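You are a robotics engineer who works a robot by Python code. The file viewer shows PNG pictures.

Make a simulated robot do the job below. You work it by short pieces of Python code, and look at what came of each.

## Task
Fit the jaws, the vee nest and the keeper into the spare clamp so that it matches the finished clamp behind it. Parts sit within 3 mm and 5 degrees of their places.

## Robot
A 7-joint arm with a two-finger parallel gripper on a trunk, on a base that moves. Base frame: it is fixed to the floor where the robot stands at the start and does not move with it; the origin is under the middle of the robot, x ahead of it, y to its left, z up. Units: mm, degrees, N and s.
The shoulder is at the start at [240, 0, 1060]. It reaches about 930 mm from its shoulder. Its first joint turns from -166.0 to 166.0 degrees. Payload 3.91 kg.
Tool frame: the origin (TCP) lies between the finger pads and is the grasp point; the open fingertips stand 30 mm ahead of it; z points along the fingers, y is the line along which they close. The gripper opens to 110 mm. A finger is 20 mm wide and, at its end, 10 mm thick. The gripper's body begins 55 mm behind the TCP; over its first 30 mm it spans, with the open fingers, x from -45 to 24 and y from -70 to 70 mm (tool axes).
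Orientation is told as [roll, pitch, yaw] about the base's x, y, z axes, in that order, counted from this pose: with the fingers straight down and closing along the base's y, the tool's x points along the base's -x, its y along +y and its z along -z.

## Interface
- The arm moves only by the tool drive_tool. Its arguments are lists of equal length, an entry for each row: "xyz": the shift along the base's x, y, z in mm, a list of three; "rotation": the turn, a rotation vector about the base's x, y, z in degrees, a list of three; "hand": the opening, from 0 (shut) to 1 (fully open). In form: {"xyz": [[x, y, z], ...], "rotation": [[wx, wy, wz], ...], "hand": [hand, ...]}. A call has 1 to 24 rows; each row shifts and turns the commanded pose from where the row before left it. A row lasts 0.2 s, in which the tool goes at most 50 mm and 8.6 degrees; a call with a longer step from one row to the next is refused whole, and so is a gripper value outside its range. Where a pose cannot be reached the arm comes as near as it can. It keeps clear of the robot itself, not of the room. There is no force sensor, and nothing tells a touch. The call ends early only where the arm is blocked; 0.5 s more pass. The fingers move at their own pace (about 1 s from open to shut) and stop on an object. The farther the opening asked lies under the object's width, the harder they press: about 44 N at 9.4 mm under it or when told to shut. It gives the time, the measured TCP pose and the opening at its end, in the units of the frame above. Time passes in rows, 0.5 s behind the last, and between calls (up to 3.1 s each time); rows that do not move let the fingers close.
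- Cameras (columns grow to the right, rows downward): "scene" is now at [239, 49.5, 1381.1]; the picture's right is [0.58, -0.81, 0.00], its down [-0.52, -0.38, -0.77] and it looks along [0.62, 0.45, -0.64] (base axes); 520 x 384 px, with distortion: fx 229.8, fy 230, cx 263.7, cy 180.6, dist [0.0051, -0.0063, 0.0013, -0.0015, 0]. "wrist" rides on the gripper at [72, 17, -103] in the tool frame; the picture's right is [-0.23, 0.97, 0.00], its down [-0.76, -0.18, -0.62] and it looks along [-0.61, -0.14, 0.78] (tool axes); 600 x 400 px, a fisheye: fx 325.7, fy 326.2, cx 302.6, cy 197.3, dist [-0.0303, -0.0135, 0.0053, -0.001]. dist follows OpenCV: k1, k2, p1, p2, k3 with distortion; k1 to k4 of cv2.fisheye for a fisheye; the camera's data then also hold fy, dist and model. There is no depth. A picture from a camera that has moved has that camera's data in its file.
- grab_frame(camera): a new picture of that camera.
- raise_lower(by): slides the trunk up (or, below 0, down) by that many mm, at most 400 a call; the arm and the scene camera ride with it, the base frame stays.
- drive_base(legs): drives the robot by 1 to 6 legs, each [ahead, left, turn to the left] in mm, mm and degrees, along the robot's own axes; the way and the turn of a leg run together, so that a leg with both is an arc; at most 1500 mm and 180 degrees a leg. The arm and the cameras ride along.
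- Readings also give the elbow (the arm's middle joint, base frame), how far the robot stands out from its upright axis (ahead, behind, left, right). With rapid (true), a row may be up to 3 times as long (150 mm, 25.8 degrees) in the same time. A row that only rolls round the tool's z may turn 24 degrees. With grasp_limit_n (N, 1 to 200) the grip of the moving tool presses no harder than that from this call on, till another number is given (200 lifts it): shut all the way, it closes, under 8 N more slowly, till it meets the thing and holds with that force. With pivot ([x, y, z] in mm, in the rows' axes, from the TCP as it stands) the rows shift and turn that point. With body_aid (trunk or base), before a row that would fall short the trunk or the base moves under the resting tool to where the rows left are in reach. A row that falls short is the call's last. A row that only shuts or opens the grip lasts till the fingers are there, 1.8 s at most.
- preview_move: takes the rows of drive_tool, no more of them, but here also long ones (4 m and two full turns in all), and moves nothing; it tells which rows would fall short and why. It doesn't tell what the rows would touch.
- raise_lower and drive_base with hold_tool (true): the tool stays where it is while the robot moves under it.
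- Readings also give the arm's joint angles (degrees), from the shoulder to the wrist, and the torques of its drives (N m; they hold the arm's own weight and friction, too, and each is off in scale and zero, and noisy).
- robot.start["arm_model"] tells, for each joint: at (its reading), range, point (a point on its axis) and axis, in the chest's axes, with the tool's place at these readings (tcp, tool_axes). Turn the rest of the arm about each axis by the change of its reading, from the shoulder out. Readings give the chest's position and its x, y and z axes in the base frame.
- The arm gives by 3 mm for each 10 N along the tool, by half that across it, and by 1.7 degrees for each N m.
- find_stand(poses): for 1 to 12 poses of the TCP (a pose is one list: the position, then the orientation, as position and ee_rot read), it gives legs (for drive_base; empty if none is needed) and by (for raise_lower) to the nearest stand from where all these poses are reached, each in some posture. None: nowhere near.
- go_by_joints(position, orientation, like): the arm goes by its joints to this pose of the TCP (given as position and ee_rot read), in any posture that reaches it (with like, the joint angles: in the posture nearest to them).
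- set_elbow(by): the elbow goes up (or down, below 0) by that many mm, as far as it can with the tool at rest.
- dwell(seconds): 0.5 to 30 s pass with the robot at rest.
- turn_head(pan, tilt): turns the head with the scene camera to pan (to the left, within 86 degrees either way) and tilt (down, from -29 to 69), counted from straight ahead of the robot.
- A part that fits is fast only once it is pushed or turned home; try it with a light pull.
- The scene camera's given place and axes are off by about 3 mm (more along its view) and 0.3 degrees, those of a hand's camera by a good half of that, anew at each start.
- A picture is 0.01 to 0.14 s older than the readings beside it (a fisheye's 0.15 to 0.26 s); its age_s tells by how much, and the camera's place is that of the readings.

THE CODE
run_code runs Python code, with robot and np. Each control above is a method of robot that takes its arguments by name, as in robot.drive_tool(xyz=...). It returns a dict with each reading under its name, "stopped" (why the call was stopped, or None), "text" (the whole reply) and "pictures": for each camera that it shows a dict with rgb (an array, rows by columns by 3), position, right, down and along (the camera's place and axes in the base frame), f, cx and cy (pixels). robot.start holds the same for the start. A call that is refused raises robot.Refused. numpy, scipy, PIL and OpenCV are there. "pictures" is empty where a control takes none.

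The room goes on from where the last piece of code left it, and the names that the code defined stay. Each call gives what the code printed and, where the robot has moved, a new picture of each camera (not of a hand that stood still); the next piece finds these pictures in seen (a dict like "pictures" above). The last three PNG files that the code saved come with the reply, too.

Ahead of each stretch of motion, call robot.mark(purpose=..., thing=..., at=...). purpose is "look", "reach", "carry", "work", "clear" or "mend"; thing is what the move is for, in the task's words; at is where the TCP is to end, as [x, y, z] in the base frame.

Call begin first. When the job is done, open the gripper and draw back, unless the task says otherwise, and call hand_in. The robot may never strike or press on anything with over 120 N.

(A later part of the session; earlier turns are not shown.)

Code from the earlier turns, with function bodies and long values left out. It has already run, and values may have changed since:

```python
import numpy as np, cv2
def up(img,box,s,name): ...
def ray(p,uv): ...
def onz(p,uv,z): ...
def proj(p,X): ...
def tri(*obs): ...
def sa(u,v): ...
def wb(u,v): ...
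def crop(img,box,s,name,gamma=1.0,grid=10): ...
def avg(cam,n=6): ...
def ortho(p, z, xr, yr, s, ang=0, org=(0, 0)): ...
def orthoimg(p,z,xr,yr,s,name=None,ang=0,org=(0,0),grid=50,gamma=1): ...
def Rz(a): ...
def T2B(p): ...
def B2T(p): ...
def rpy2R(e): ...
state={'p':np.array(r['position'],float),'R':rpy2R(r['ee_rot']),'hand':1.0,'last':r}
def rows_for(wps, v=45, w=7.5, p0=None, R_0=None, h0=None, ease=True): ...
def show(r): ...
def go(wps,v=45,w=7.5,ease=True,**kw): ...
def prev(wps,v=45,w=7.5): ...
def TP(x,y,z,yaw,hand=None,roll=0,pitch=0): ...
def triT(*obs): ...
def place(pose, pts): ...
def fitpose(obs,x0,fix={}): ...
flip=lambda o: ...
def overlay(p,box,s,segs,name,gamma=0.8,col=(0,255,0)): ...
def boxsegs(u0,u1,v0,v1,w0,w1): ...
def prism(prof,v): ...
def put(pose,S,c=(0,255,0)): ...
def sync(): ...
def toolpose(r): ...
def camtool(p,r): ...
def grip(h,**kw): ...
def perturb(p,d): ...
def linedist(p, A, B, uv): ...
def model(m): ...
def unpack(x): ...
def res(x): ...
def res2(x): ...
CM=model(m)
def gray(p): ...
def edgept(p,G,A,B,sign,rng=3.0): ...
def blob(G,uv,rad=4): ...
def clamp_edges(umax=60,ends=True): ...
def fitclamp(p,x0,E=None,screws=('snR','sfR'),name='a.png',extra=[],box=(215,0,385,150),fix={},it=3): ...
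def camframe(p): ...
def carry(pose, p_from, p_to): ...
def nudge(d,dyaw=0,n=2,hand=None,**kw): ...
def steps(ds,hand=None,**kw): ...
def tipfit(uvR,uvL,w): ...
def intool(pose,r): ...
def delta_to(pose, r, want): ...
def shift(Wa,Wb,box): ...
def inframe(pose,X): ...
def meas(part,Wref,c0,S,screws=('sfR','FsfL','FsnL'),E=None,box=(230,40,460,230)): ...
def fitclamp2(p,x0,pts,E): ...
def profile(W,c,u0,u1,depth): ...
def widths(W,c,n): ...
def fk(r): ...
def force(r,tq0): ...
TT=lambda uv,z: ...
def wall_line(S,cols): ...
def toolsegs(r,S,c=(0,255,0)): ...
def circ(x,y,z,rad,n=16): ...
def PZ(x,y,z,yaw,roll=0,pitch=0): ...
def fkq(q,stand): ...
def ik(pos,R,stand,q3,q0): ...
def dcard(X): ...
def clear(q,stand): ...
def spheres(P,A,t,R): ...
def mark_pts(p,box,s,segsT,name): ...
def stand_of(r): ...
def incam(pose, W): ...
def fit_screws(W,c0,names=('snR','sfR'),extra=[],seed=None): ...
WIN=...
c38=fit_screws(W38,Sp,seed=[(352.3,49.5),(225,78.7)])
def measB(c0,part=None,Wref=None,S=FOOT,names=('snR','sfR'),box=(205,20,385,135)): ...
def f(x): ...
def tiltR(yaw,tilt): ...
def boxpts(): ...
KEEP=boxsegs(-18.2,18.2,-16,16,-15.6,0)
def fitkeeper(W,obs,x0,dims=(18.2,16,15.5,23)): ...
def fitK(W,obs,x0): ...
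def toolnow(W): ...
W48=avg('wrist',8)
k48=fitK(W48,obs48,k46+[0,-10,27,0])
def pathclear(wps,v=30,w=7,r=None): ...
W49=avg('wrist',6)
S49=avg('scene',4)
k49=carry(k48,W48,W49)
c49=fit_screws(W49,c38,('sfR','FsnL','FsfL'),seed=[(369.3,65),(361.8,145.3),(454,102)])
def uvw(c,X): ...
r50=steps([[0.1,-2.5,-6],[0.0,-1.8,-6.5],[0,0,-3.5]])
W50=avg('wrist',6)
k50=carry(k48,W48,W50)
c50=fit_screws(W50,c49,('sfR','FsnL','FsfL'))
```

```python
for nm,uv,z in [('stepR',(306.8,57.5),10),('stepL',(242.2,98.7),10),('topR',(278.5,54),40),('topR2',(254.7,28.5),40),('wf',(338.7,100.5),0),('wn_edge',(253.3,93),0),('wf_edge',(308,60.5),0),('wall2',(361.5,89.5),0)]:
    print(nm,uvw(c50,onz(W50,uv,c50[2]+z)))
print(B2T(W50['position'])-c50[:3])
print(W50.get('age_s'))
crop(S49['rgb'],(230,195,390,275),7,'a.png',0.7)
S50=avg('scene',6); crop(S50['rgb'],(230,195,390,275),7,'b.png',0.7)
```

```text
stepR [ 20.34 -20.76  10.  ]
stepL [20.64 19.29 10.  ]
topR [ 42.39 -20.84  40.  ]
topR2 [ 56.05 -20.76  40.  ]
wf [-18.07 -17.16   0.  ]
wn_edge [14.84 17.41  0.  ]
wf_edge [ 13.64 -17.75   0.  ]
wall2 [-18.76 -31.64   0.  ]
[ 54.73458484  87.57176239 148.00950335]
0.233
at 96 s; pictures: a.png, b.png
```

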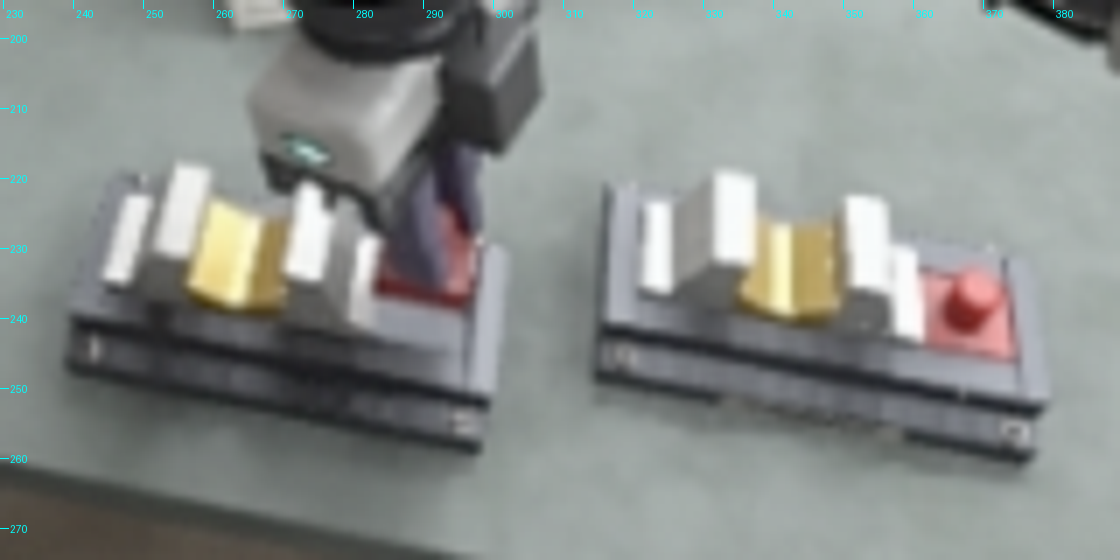

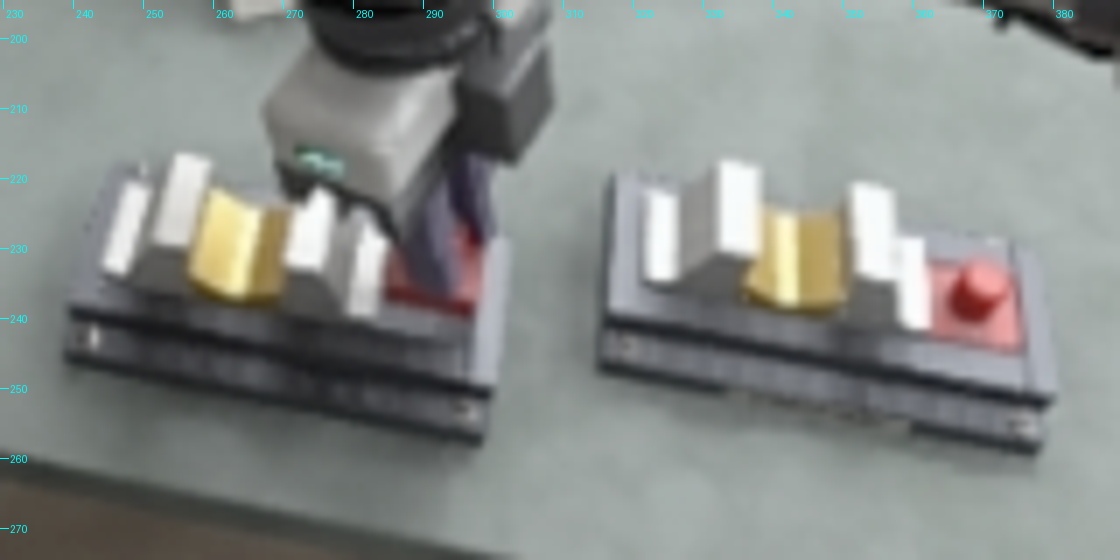

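```python
TQ0=np.array(r50['joint torques'])
r51=steps([[-0.7,-0.3,-5],[0,0,-6]])
W51=avg('wrist',6)
k51=carry(k48,W48,W51); print(k51, force(r51,TQ0))
c51=fit_screws(W51,c50,('sfR','FsnL','FsfL'))
print('keeper in clamp',uvw(c51,T2B(k51[:3])),k51[3]-c51[3])
overlay(W51,(220,0,420,180),6,put(k51,KEEP)+put(c51,WIN,(255,255,0)),'a.png',0.7)
crop(W51['rgb'],(230,20,370,140),8,'b.png',0.7)
```

```text
t 97.0 pos [542.6, 505.6, 931.7] T [617.2 411.3 931.7] rot [-0.2, -14.9, -102.4] w 16.7 stopped None
  err(T) meas-cmd [ 0.77 -1.13  0.7 ] joints [70.9, 98.4, -99.1, 131.9, -88.5, 92.5, 4.0] elbowT [ 498.  132. 1207.] tq [-0.36, 12.22, 7.9, -0.49, -0.15, 0.06, 0.02]
[613.75111019 408.37093311 894.37782968  89.88808577] [-0.1 -0.2 -0.9]
[array([372.78,  80.96]), array([367.79, 158.34]), array([462.98, 119.53])]
pose [612.49 401.31 865.21  91.04] rms 2.16 [ 2.2 -0.1 -1.   3.2 -1.7 -3. ]
keeper in clamp [ 7.04 -1.39 29.17] -1.1541842380704992
at 97 s; pictures: scene, wrist, a.png, b.png
```

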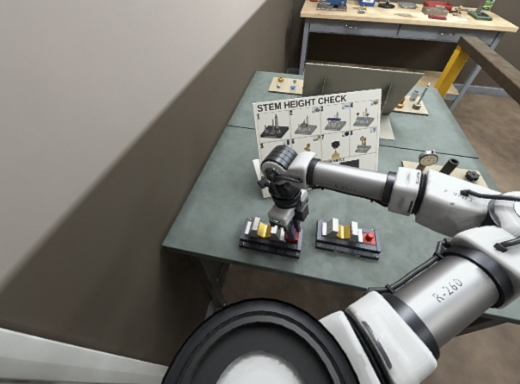

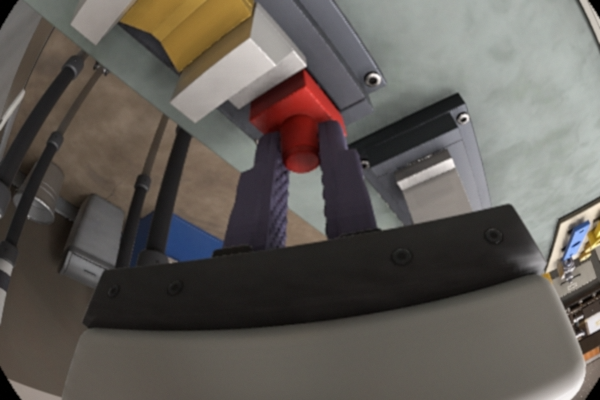

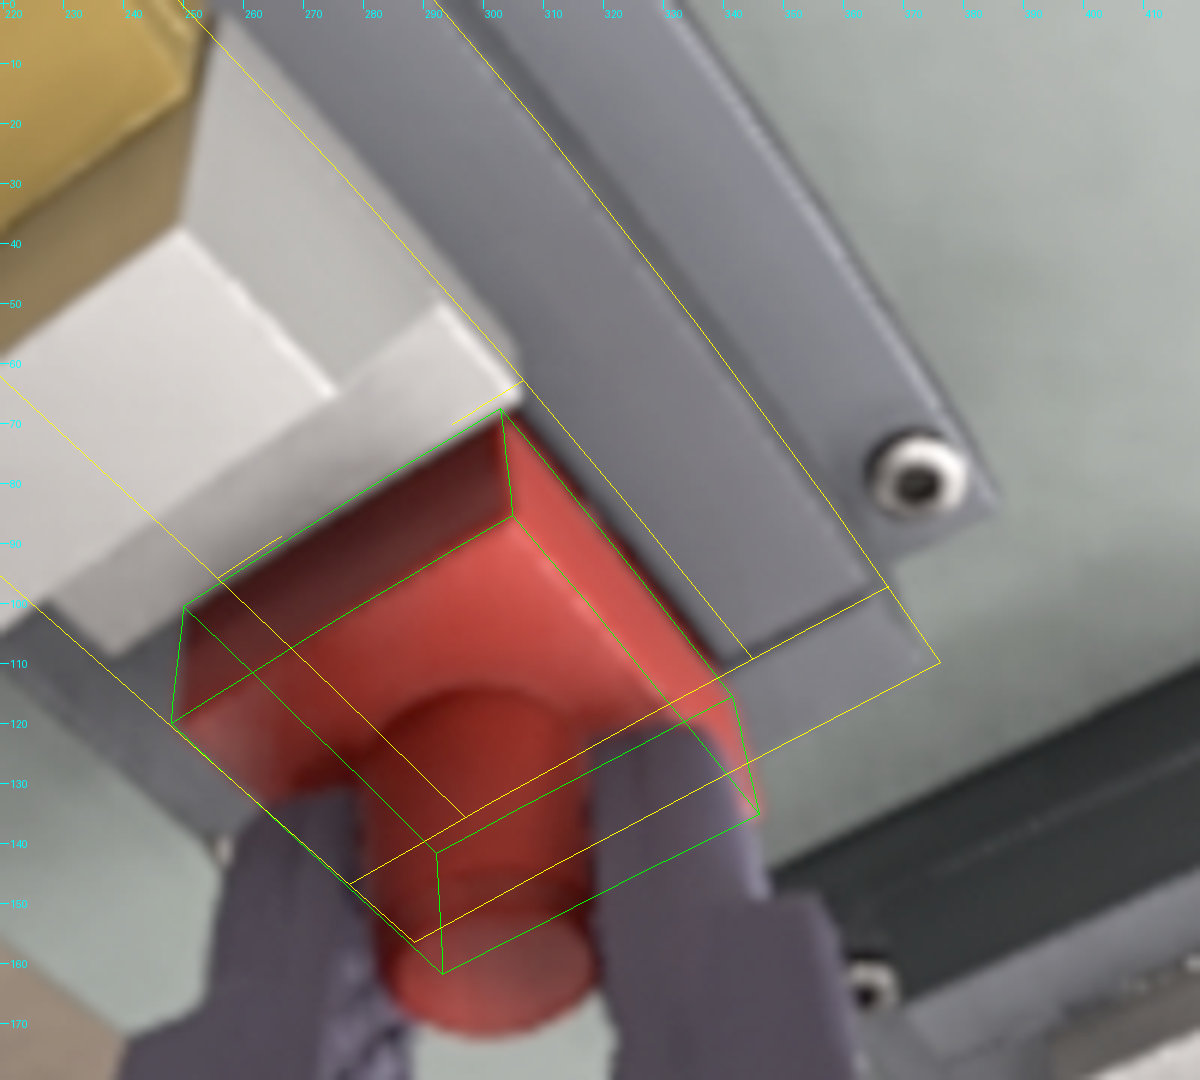

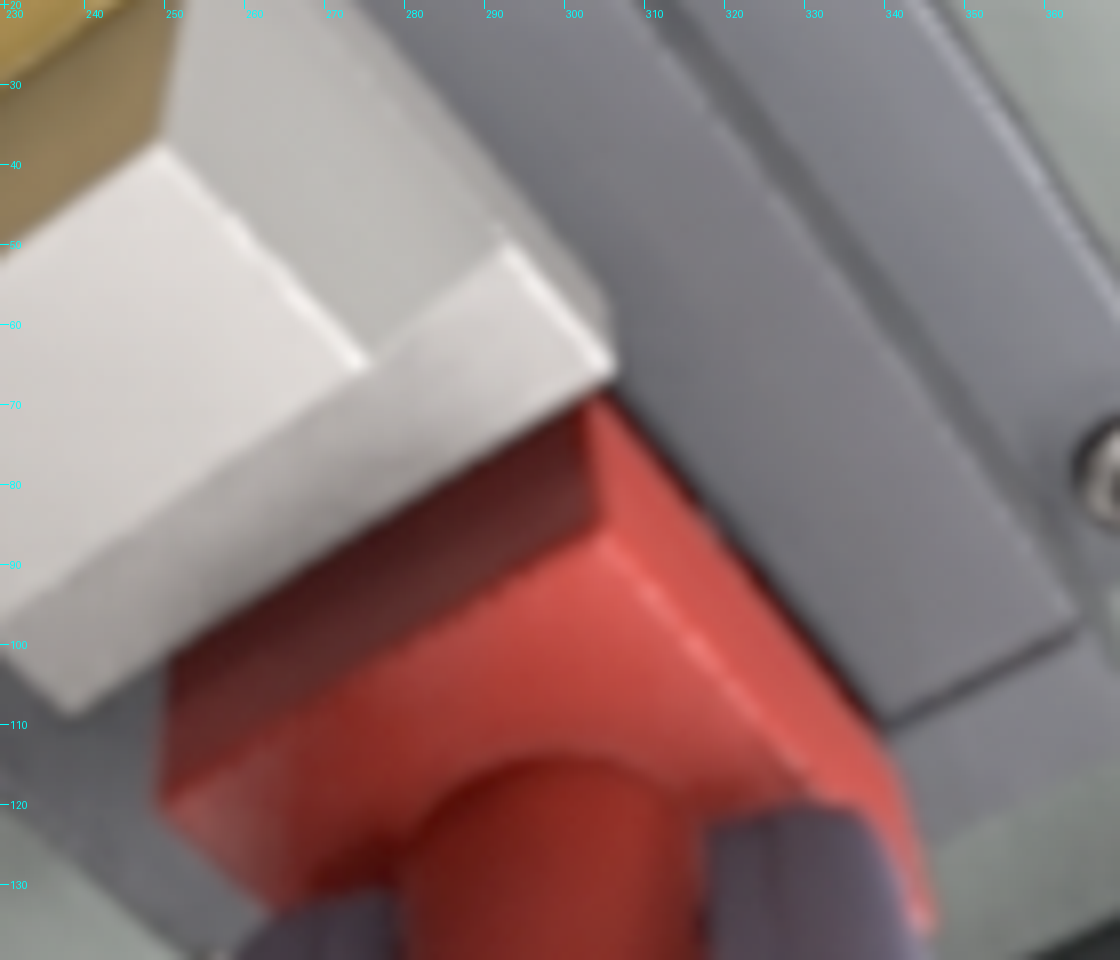

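```python
G=gray(W51); b=blob(G,(364.3,165),1); print(b)
c51=fit_screws(W51,c50,('sfR','FsfL'),extra=[('FsnL',b)])
print('keeper in clamp',uvw(c51,T2B(k51[:3])),k51[3]-c51[3])
for nm,uv,z in [('stepR',(306.5,66.3),10),('stepL',(238.3,109),10),('topR',(275.8,65.3),40),('topR2',(249.6,37.5),40),('wf',(340.3,110.3),0),('wf_edge',(306.8,69),0),('wall2',(363.7,98.3),0)]:
    print(nm,uvw(c51,onz(W51,uv,c51[2]+z)))
overlay(W51,(220,0,420,180),6,put(k51,KEEP)+put(c51,WIN,(255,255,0)),'a.png',0.7)
```

```text
[363.83230612 165.74827332]
[array([372.78,  80.96]), array([462.98, 119.53])]
pose [612.42 408.65 874.28  90.46] rms 0.12 [ 0.1  0.1  0.1 -0.1 -0.2 -0. ]
keeper in clamp [-0.29 -1.33 20.1 ] -0.5737950647491346
stepR [ 20.14 -20.73  10.  ]
stepL [20.73 19.47 10.  ]
topR [ 42.22 -20.9   40.  ]
topR2 [ 56.11 -20.93  40.  ]
wf [-18.51 -17.13   0.  ]
wf_edge [ 13.63 -17.22   0.  ]
wall2 [-18.69 -31.6    0.  ]
at 97 s; pictures: a.png
```

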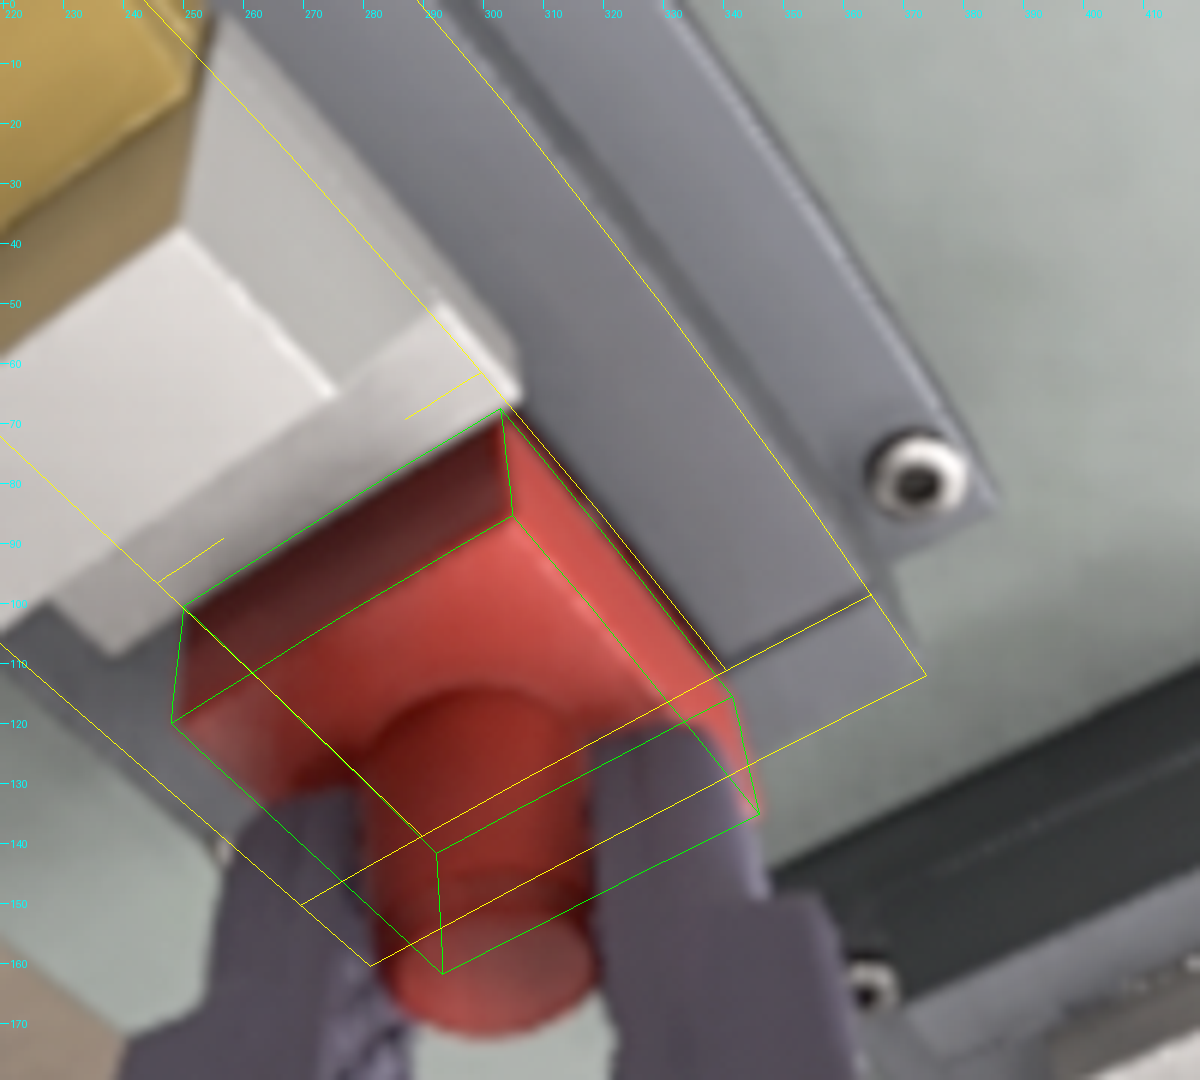

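```python
def meas(seedF=None):
    W=avg('wrist',6); k=carry(k48,W48,W); G=gray(W)
    c0=state.get('c',c51)
    b=blob(G,seedF,1)
    c=fit_screws(W,c0,('sfR','FsfL'),extra=[('FsnL',b)]); state['c']=c
    print(b,'keeper in clamp',uvw(c,T2B(k[:3])),round(k[3]-c[3],2))
    overlay(W,(220,0,420,190),6,put(k,KEEP)+put(c,WIN,(255,255,0)),'a.png',0.7)
    crop(W['rgb'],(230,30,370,150),8,'b.png',0.7)
    return W,k,c
r52=steps([[-1.1,0.8,-1.2],[0,0,-1.3]])
print(force(r52,TQ0))
W52,k52,c52=meas((365,167.5))
```

```text
t 97.8 pos [541.3, 507.2, 929.2] T [616.2 413.1 929.2] rot [-0.2, -14.9, -102.4] w 16.7 stopped None
  err(T) meas-cmd [ 0.85 -0.14  0.7 ] joints [70.6, 98.2, -99.6, 131.9, -88.9, 92.3, 4.2] elbowT [ 497.  138. 1202.] tq [-0.08, 12.21, 7.74, -0.27, -0.04, 0.12, 0.07]
[ 0.5  0.  -0.7]
[array([376.97,  85.09]), array([461.58, 120.01])]
pose [611.27 405.66 869.77  90.65] rms 1.63 [-1.6  0.4  1.5  2.   0.4 -2.6]
[365.8212358  169.86559102] keeper in clamp [ 5.31 -1.87 22.81] -0.8
at 98 s; pictures: scene, wrist, a.png, b.png
```

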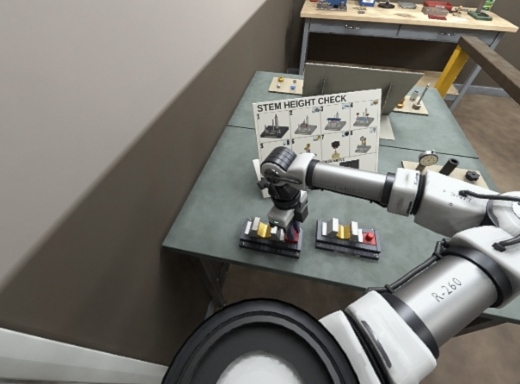

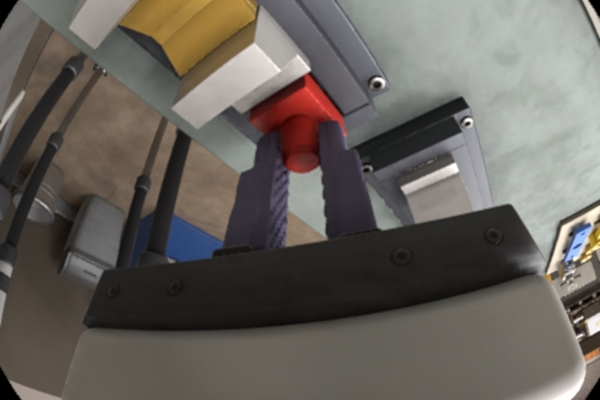

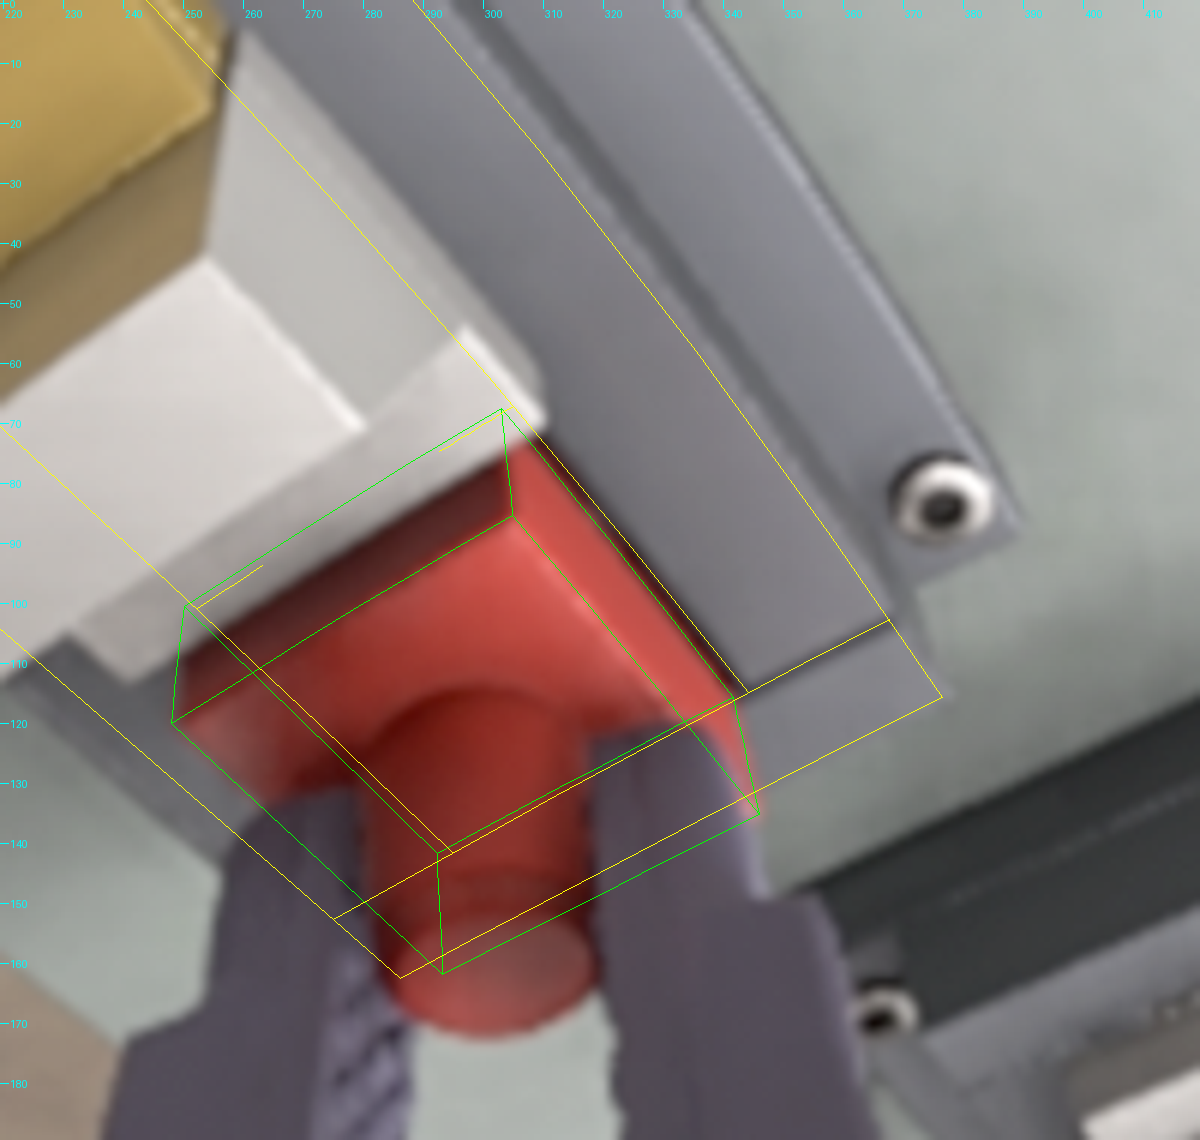

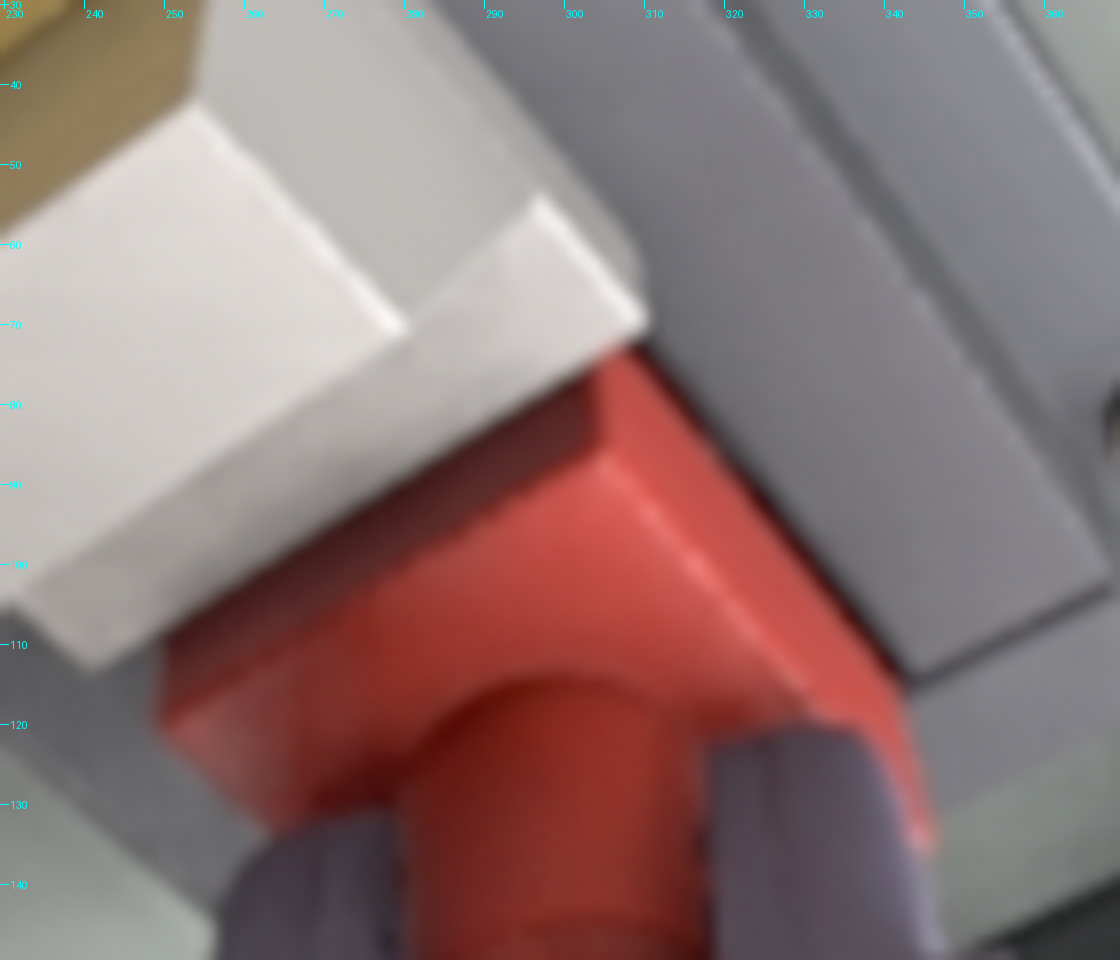

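```python
G=gray(W52)
def fit3(W,seeds,c0):
    G=gray(W); ob=[(W,CM[n],blob(G,s,1)) for n,s in zip(('sfR','FsnL','FsfL'),seeds)]
    print([o[2].round(2) for o in ob]); return fitpose(ob,c0)
c52=fit3(W52,[(377,85),(365.8,169.8),(468,124)],c51)
print('keeper in clamp',uvw(c52,T2B(k52[:3])),round(k52[3]-c52[3],2))
for nm,uv,z in [('stepR',(310.7,70),10),('stepL',(240.8,113.5),10),('wf',(344.3,114.7),0),('wf_edge',(311.3,73),0),('wall2',(367.7,102.8),0)]:
    print(nm,uvw(c52,onz(W52,uv,c52[2]+z)))
overlay(W52,(220,0,500,190),5,put(k52,KEEP)+put(c52,WIN,(255,255,0)),'a.png',0.7)
```

```text
[array([376.97,  85.09]), array([365.82, 169.87]), array([466.91, 123.56])]
pose [613.06 410.92 876.59  90.13] rms 0.17 [-0.1 -0.2  0.2  0.  -0.1  0.2]
keeper in clamp [ 0.06 -0.02 15.99] -0.28
stepR [ 20.06 -20.83  10.  ]
stepL [20.24 19.42 10.  ]
wf [-18.77 -17.3    0.  ]
wf_edge [ 13.11 -17.42   0.  ]
wall2 [-18.82 -31.5    0.  ]
at 98 s; pictures: a.png
```

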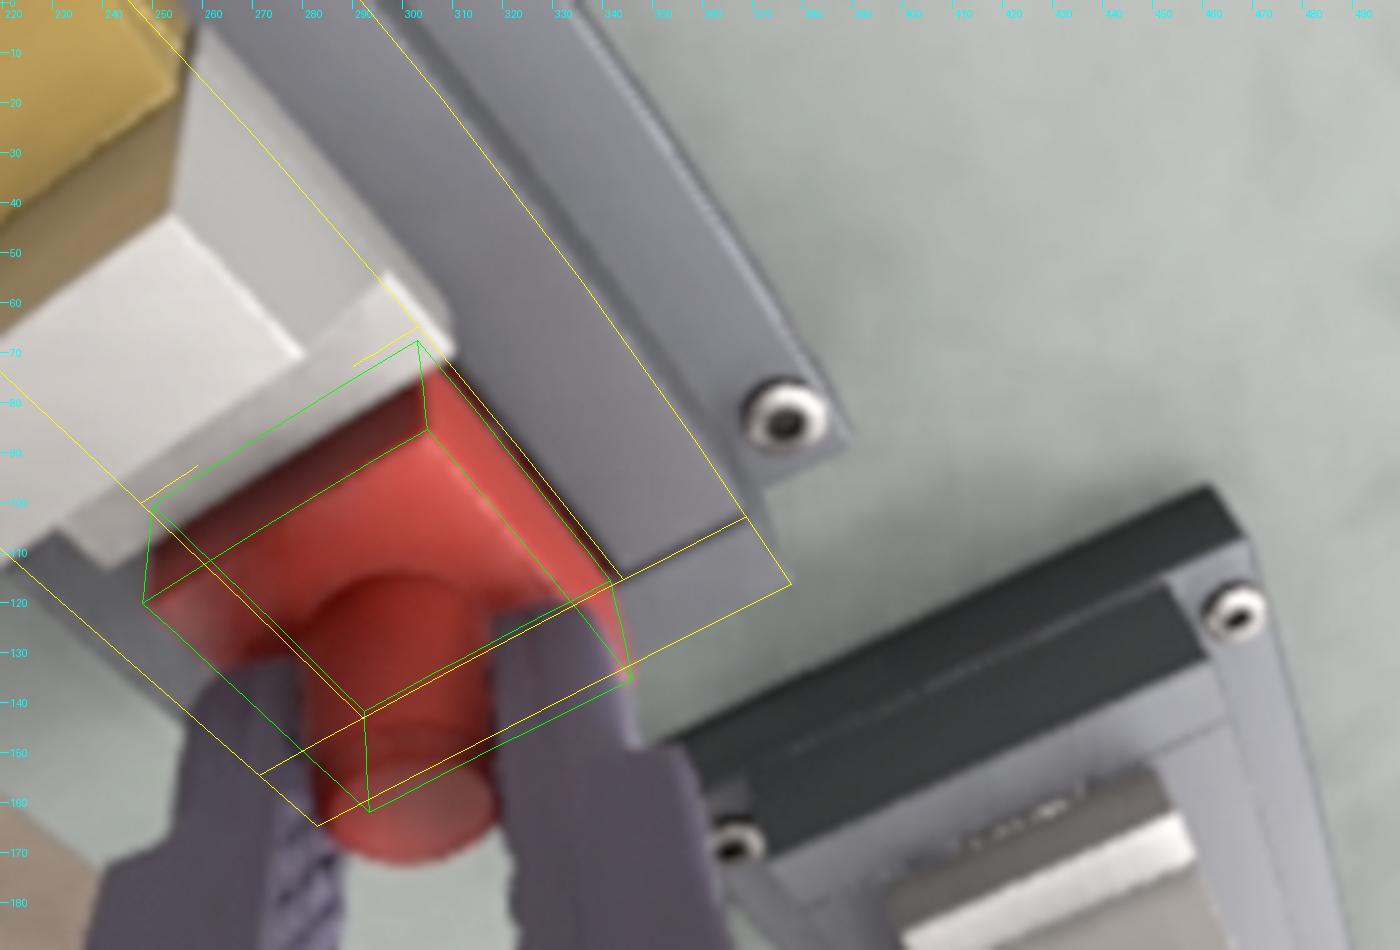

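```python
TQ0=np.mean([r50['joint torques'],r51['joint torques'],r52['joint torques']],0)
r53=steps([[0,0.1,-2],[0,0,-2.5],[0,0,-2.5]])
print(force(r53,TQ0))
W53=avg('wrist',6); k53=carry(k48,W48,W53)
overlay(W53,(220,0,500,200),5,put(k53,KEEP),'a.png',0.7)
```

```text
t 98.8 pos [541.0, 507.3, 921.6] T [615.9 413.2 921.6] rot [-0.2, -14.8, -102.4] w 16.7 stopped None
  err(T) meas-cmd [ 0.57 -0.1   0.1 ] joints [70.4, 97.7, -100.6, 131.8, -89.9, 91.7, 4.4] elbowT [ 501.  137. 1200.] tq [0.2, 13.11, 7.91, -0.51, -0.2, 0.32, 0.08]
[-0.1  1.  -1.6]
at 99 s; pictures: scene, wrist, a.png
```

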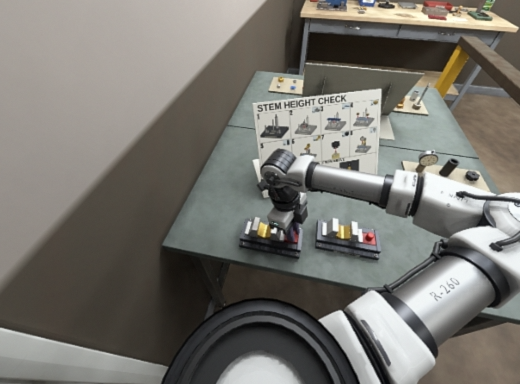

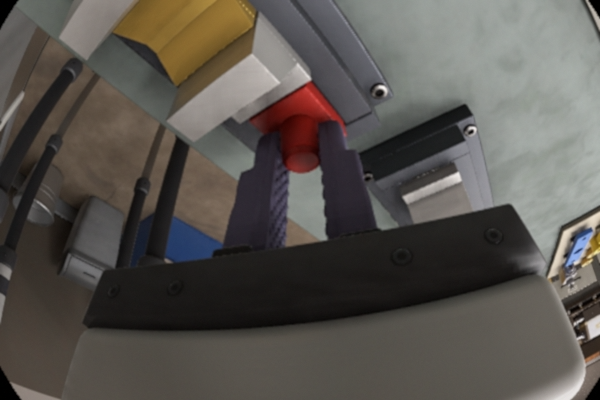

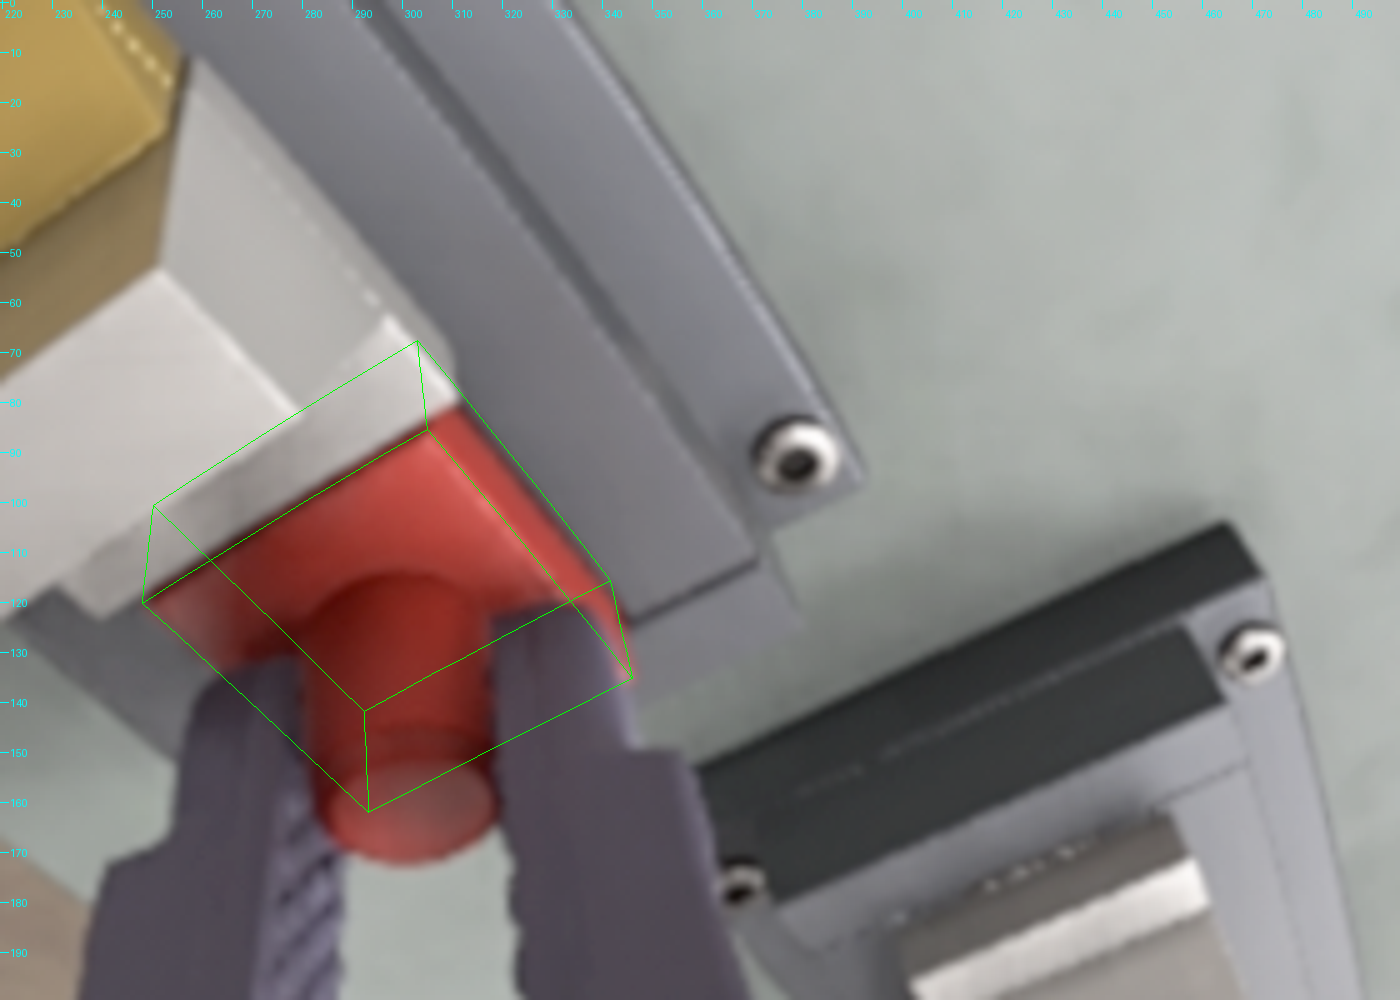

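```python
c53=fit3(W53,[(379,92),(367,177.3),(470.3,131.3)],c52)
print('keeper in clamp',uvw(c53,T2B(k53[:3])),round(k53[3]-c53[3],2))
r54=steps([[0,0,-3],[0,0,-3],[0,0,-2.5]])
print(force(r54,TQ0))
W54=avg('wrist',6); k54=carry(k48,W48,W54)
overlay(W54,(220,0,500,210),5,put(k54,KEEP),'a.png',0.7)
```

```text
[array([379.36,  93.46]), array([367.1 , 178.48]), array([470.3 , 131.73])]
pose [612.36 409.92 876.58  90.09] rms 0.14 [-0.1 -0.1  0.2 -0.  -0.   0.2]
keeper in clamp [ 0.46 -0.59  8.68] -0.22
t 99.7 pos [541.1, 507.0, 913.1] T [615.9 412.9 913.1] rot [-0.2, -14.9, -102.4] w 16.7 stopped None
  err(T) meas-cmd [ 0.62 -0.41  0.1 ] joints [70.1, 97.2, -101.8, 131.6, -91.0, 91.3, 4.6] elbowT [ 500.  139. 1197.] tq [0.07, 12.82, 7.35, 0.08, -0.15, 0.24, 0.09]
[ 0.4  0.8 -0.2]
at 100 s; pictures: scene, wrist, a.png
```

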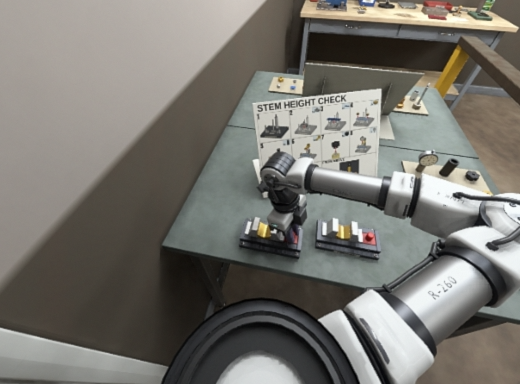

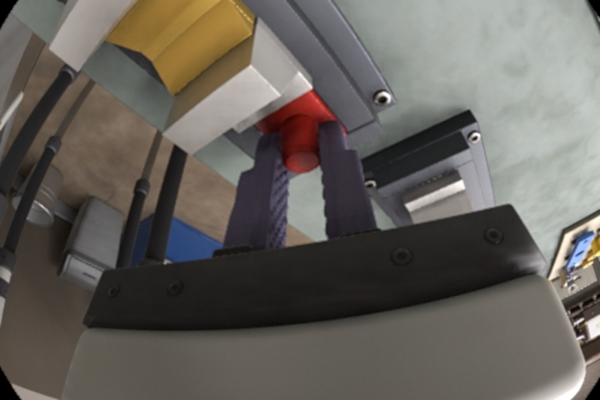

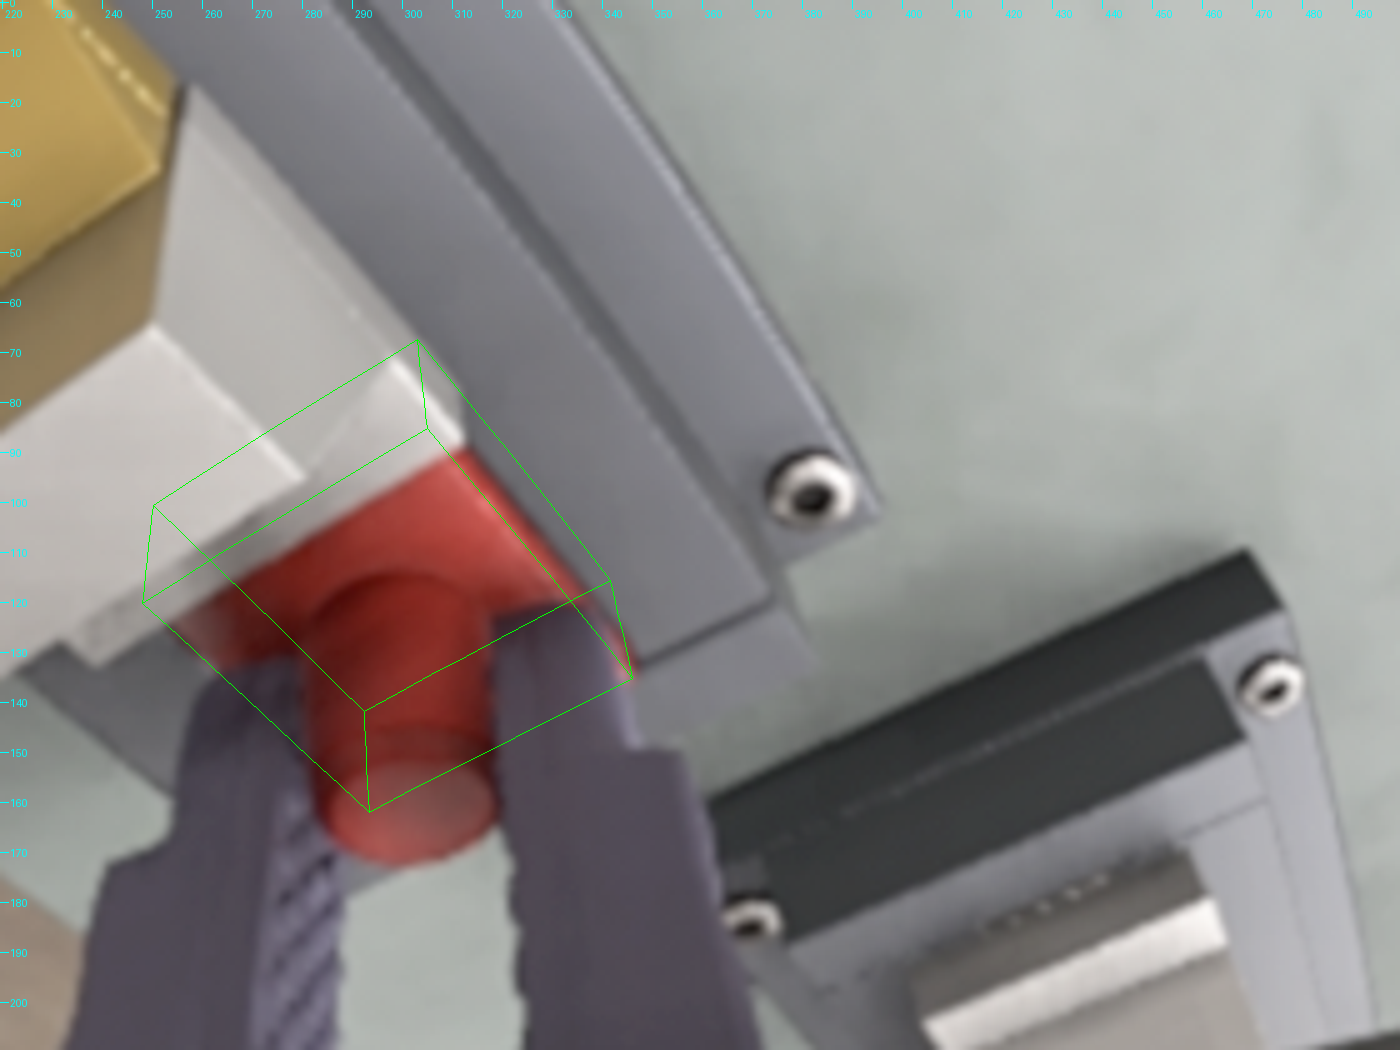

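```python
c54=fit3(W54,[(382.3,99.5),(369.5,185.3),(474.3,137.7)],c53)
print('keeper in clamp',uvw(c54,T2B(k54[:3])),round(k54[3]-c54[3],2))
r55=steps([[0,0,-2],[0,0,-2]])
print(force(r55,TQ0))
W55=avg('wrist',6); k55=carry(k48,W48,W55)
overlay(W55,(220,0,500,210),5,put(k55,KEEP),'a.png',0.7)
```

```text
[array([382.57, 100.07]), array([369.24, 185.56]), array([474.27, 138.16])]
pose [613.19 409.6  874.04  90.09] rms 0.12 [-0.1 -0.1  0.1 -0.1  0.   0.2]
keeper in clamp [ 0.54 -0.35  2.33] -0.25
t 100.2 pos [540.8, 507.1, 912.9] T [615.6 413.  912.9] rot [0.1, -15.1, -102.6] w 16.7 stopped None
  err(T) meas-cmd [ 0.34 -0.26  3.9 ] joints [69.9, 97.2, -102.0, 131.7, -91.4, 91.3, 4.9] elbowT [ 501.  137. 1198.] tq [-0.22, 10.48, 4.21, 0.3, 0.17, -0.4, 0.03]
[ 1.6  0.1 10.6]
at 100 s; pictures: scene, wrist, a.png
```

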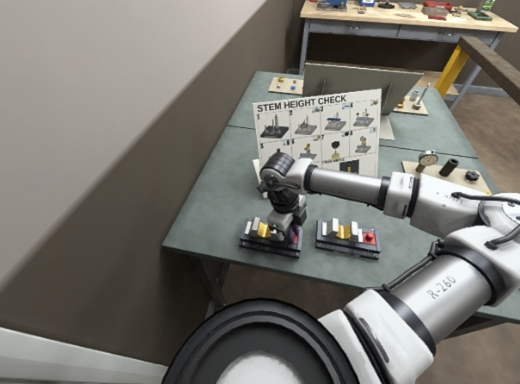

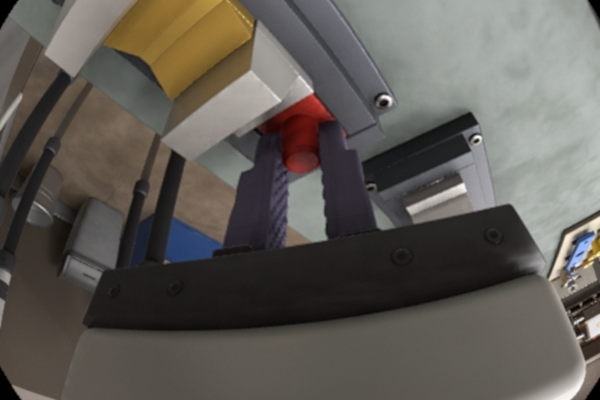

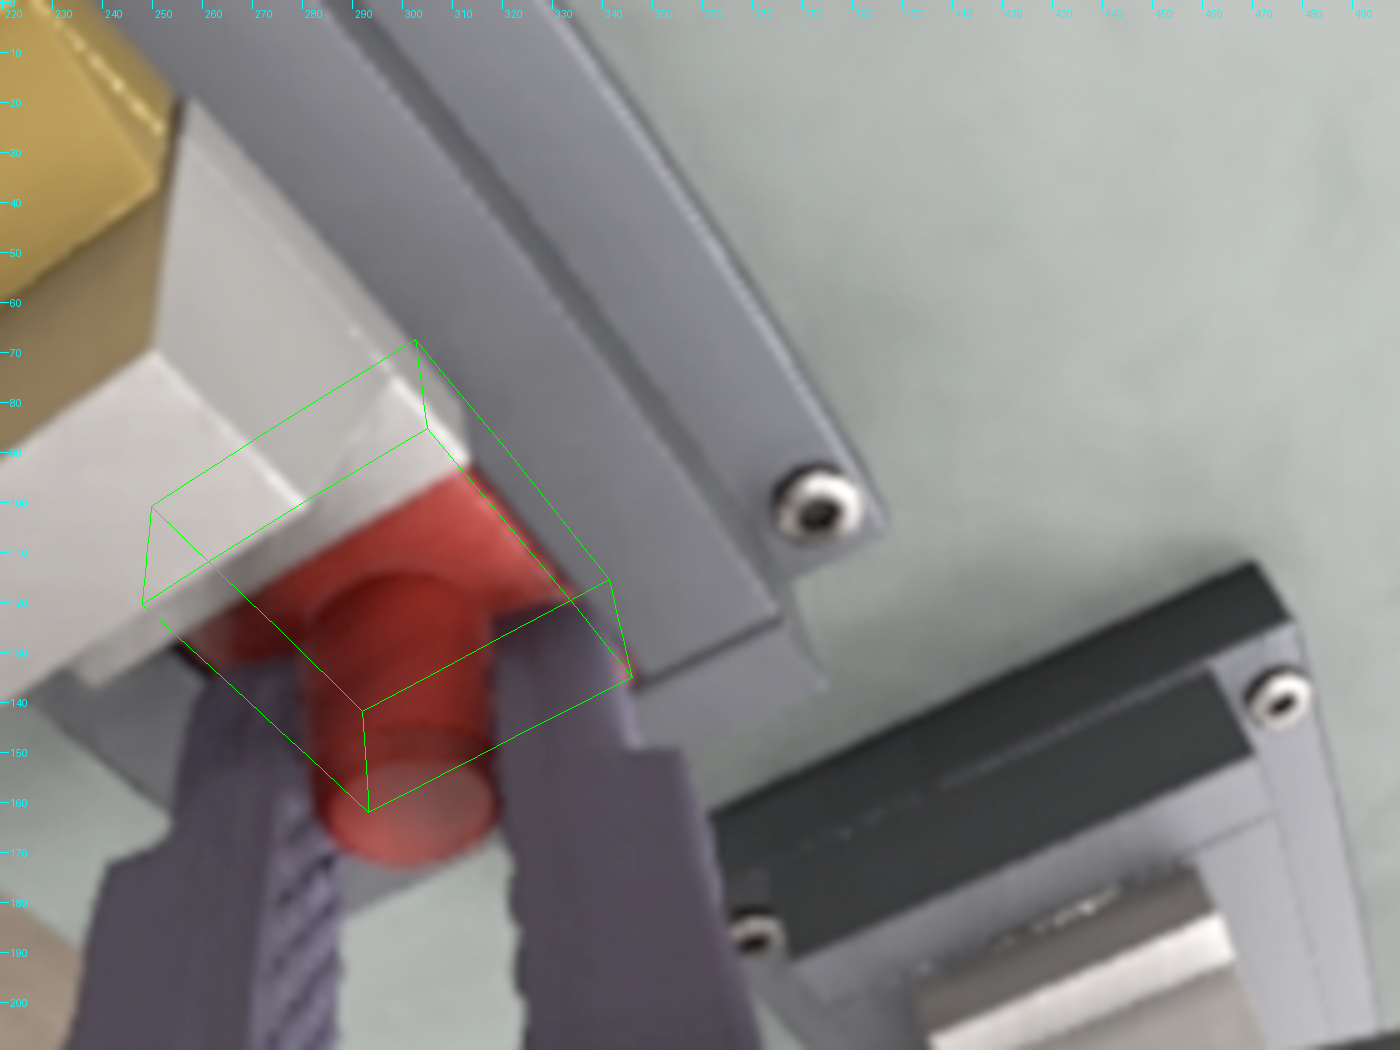

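```python
c55=fit3(W55,[(383.5,102),(370.5,187.7),(475.8,140.3)],c54)
print('keeper in clamp',uvw(c55,T2B(k55[:3])),round(k55[3]-c55[3],2))
for nm,uv,z in [('stepR',(313.5,91.5),10),('stepL',(238,137),10),('wf',(347,136.3),0)]:
    print(nm,uvw(c55,onz(W55,uv,c55[2]+z)))
crop(W55['rgb'],(220,70,370,190),8,'b.png',0.6)
S55=avg('scene',8); crop(S55['rgb'],(230,195,390,275),7,'a.png',0.7)
```

```text
[array([383.71, 103.4 ]), array([370.21, 188.45]), array([475.86, 140.65])]
pose [611.96 408.29 877.09  90.27] rms 0.14 [-0.  -0.2  0.2  0.2 -0.2  0. ]
keeper in clamp [ 0.93 -0.35 -0.53] -0.39
stepR [ 20.62 -20.81  10.  ]
stepL [20.99 19.13 10.  ]
wf [-17.97 -16.38   0.  ]
at 100 s; pictures: b.png, a.png
```

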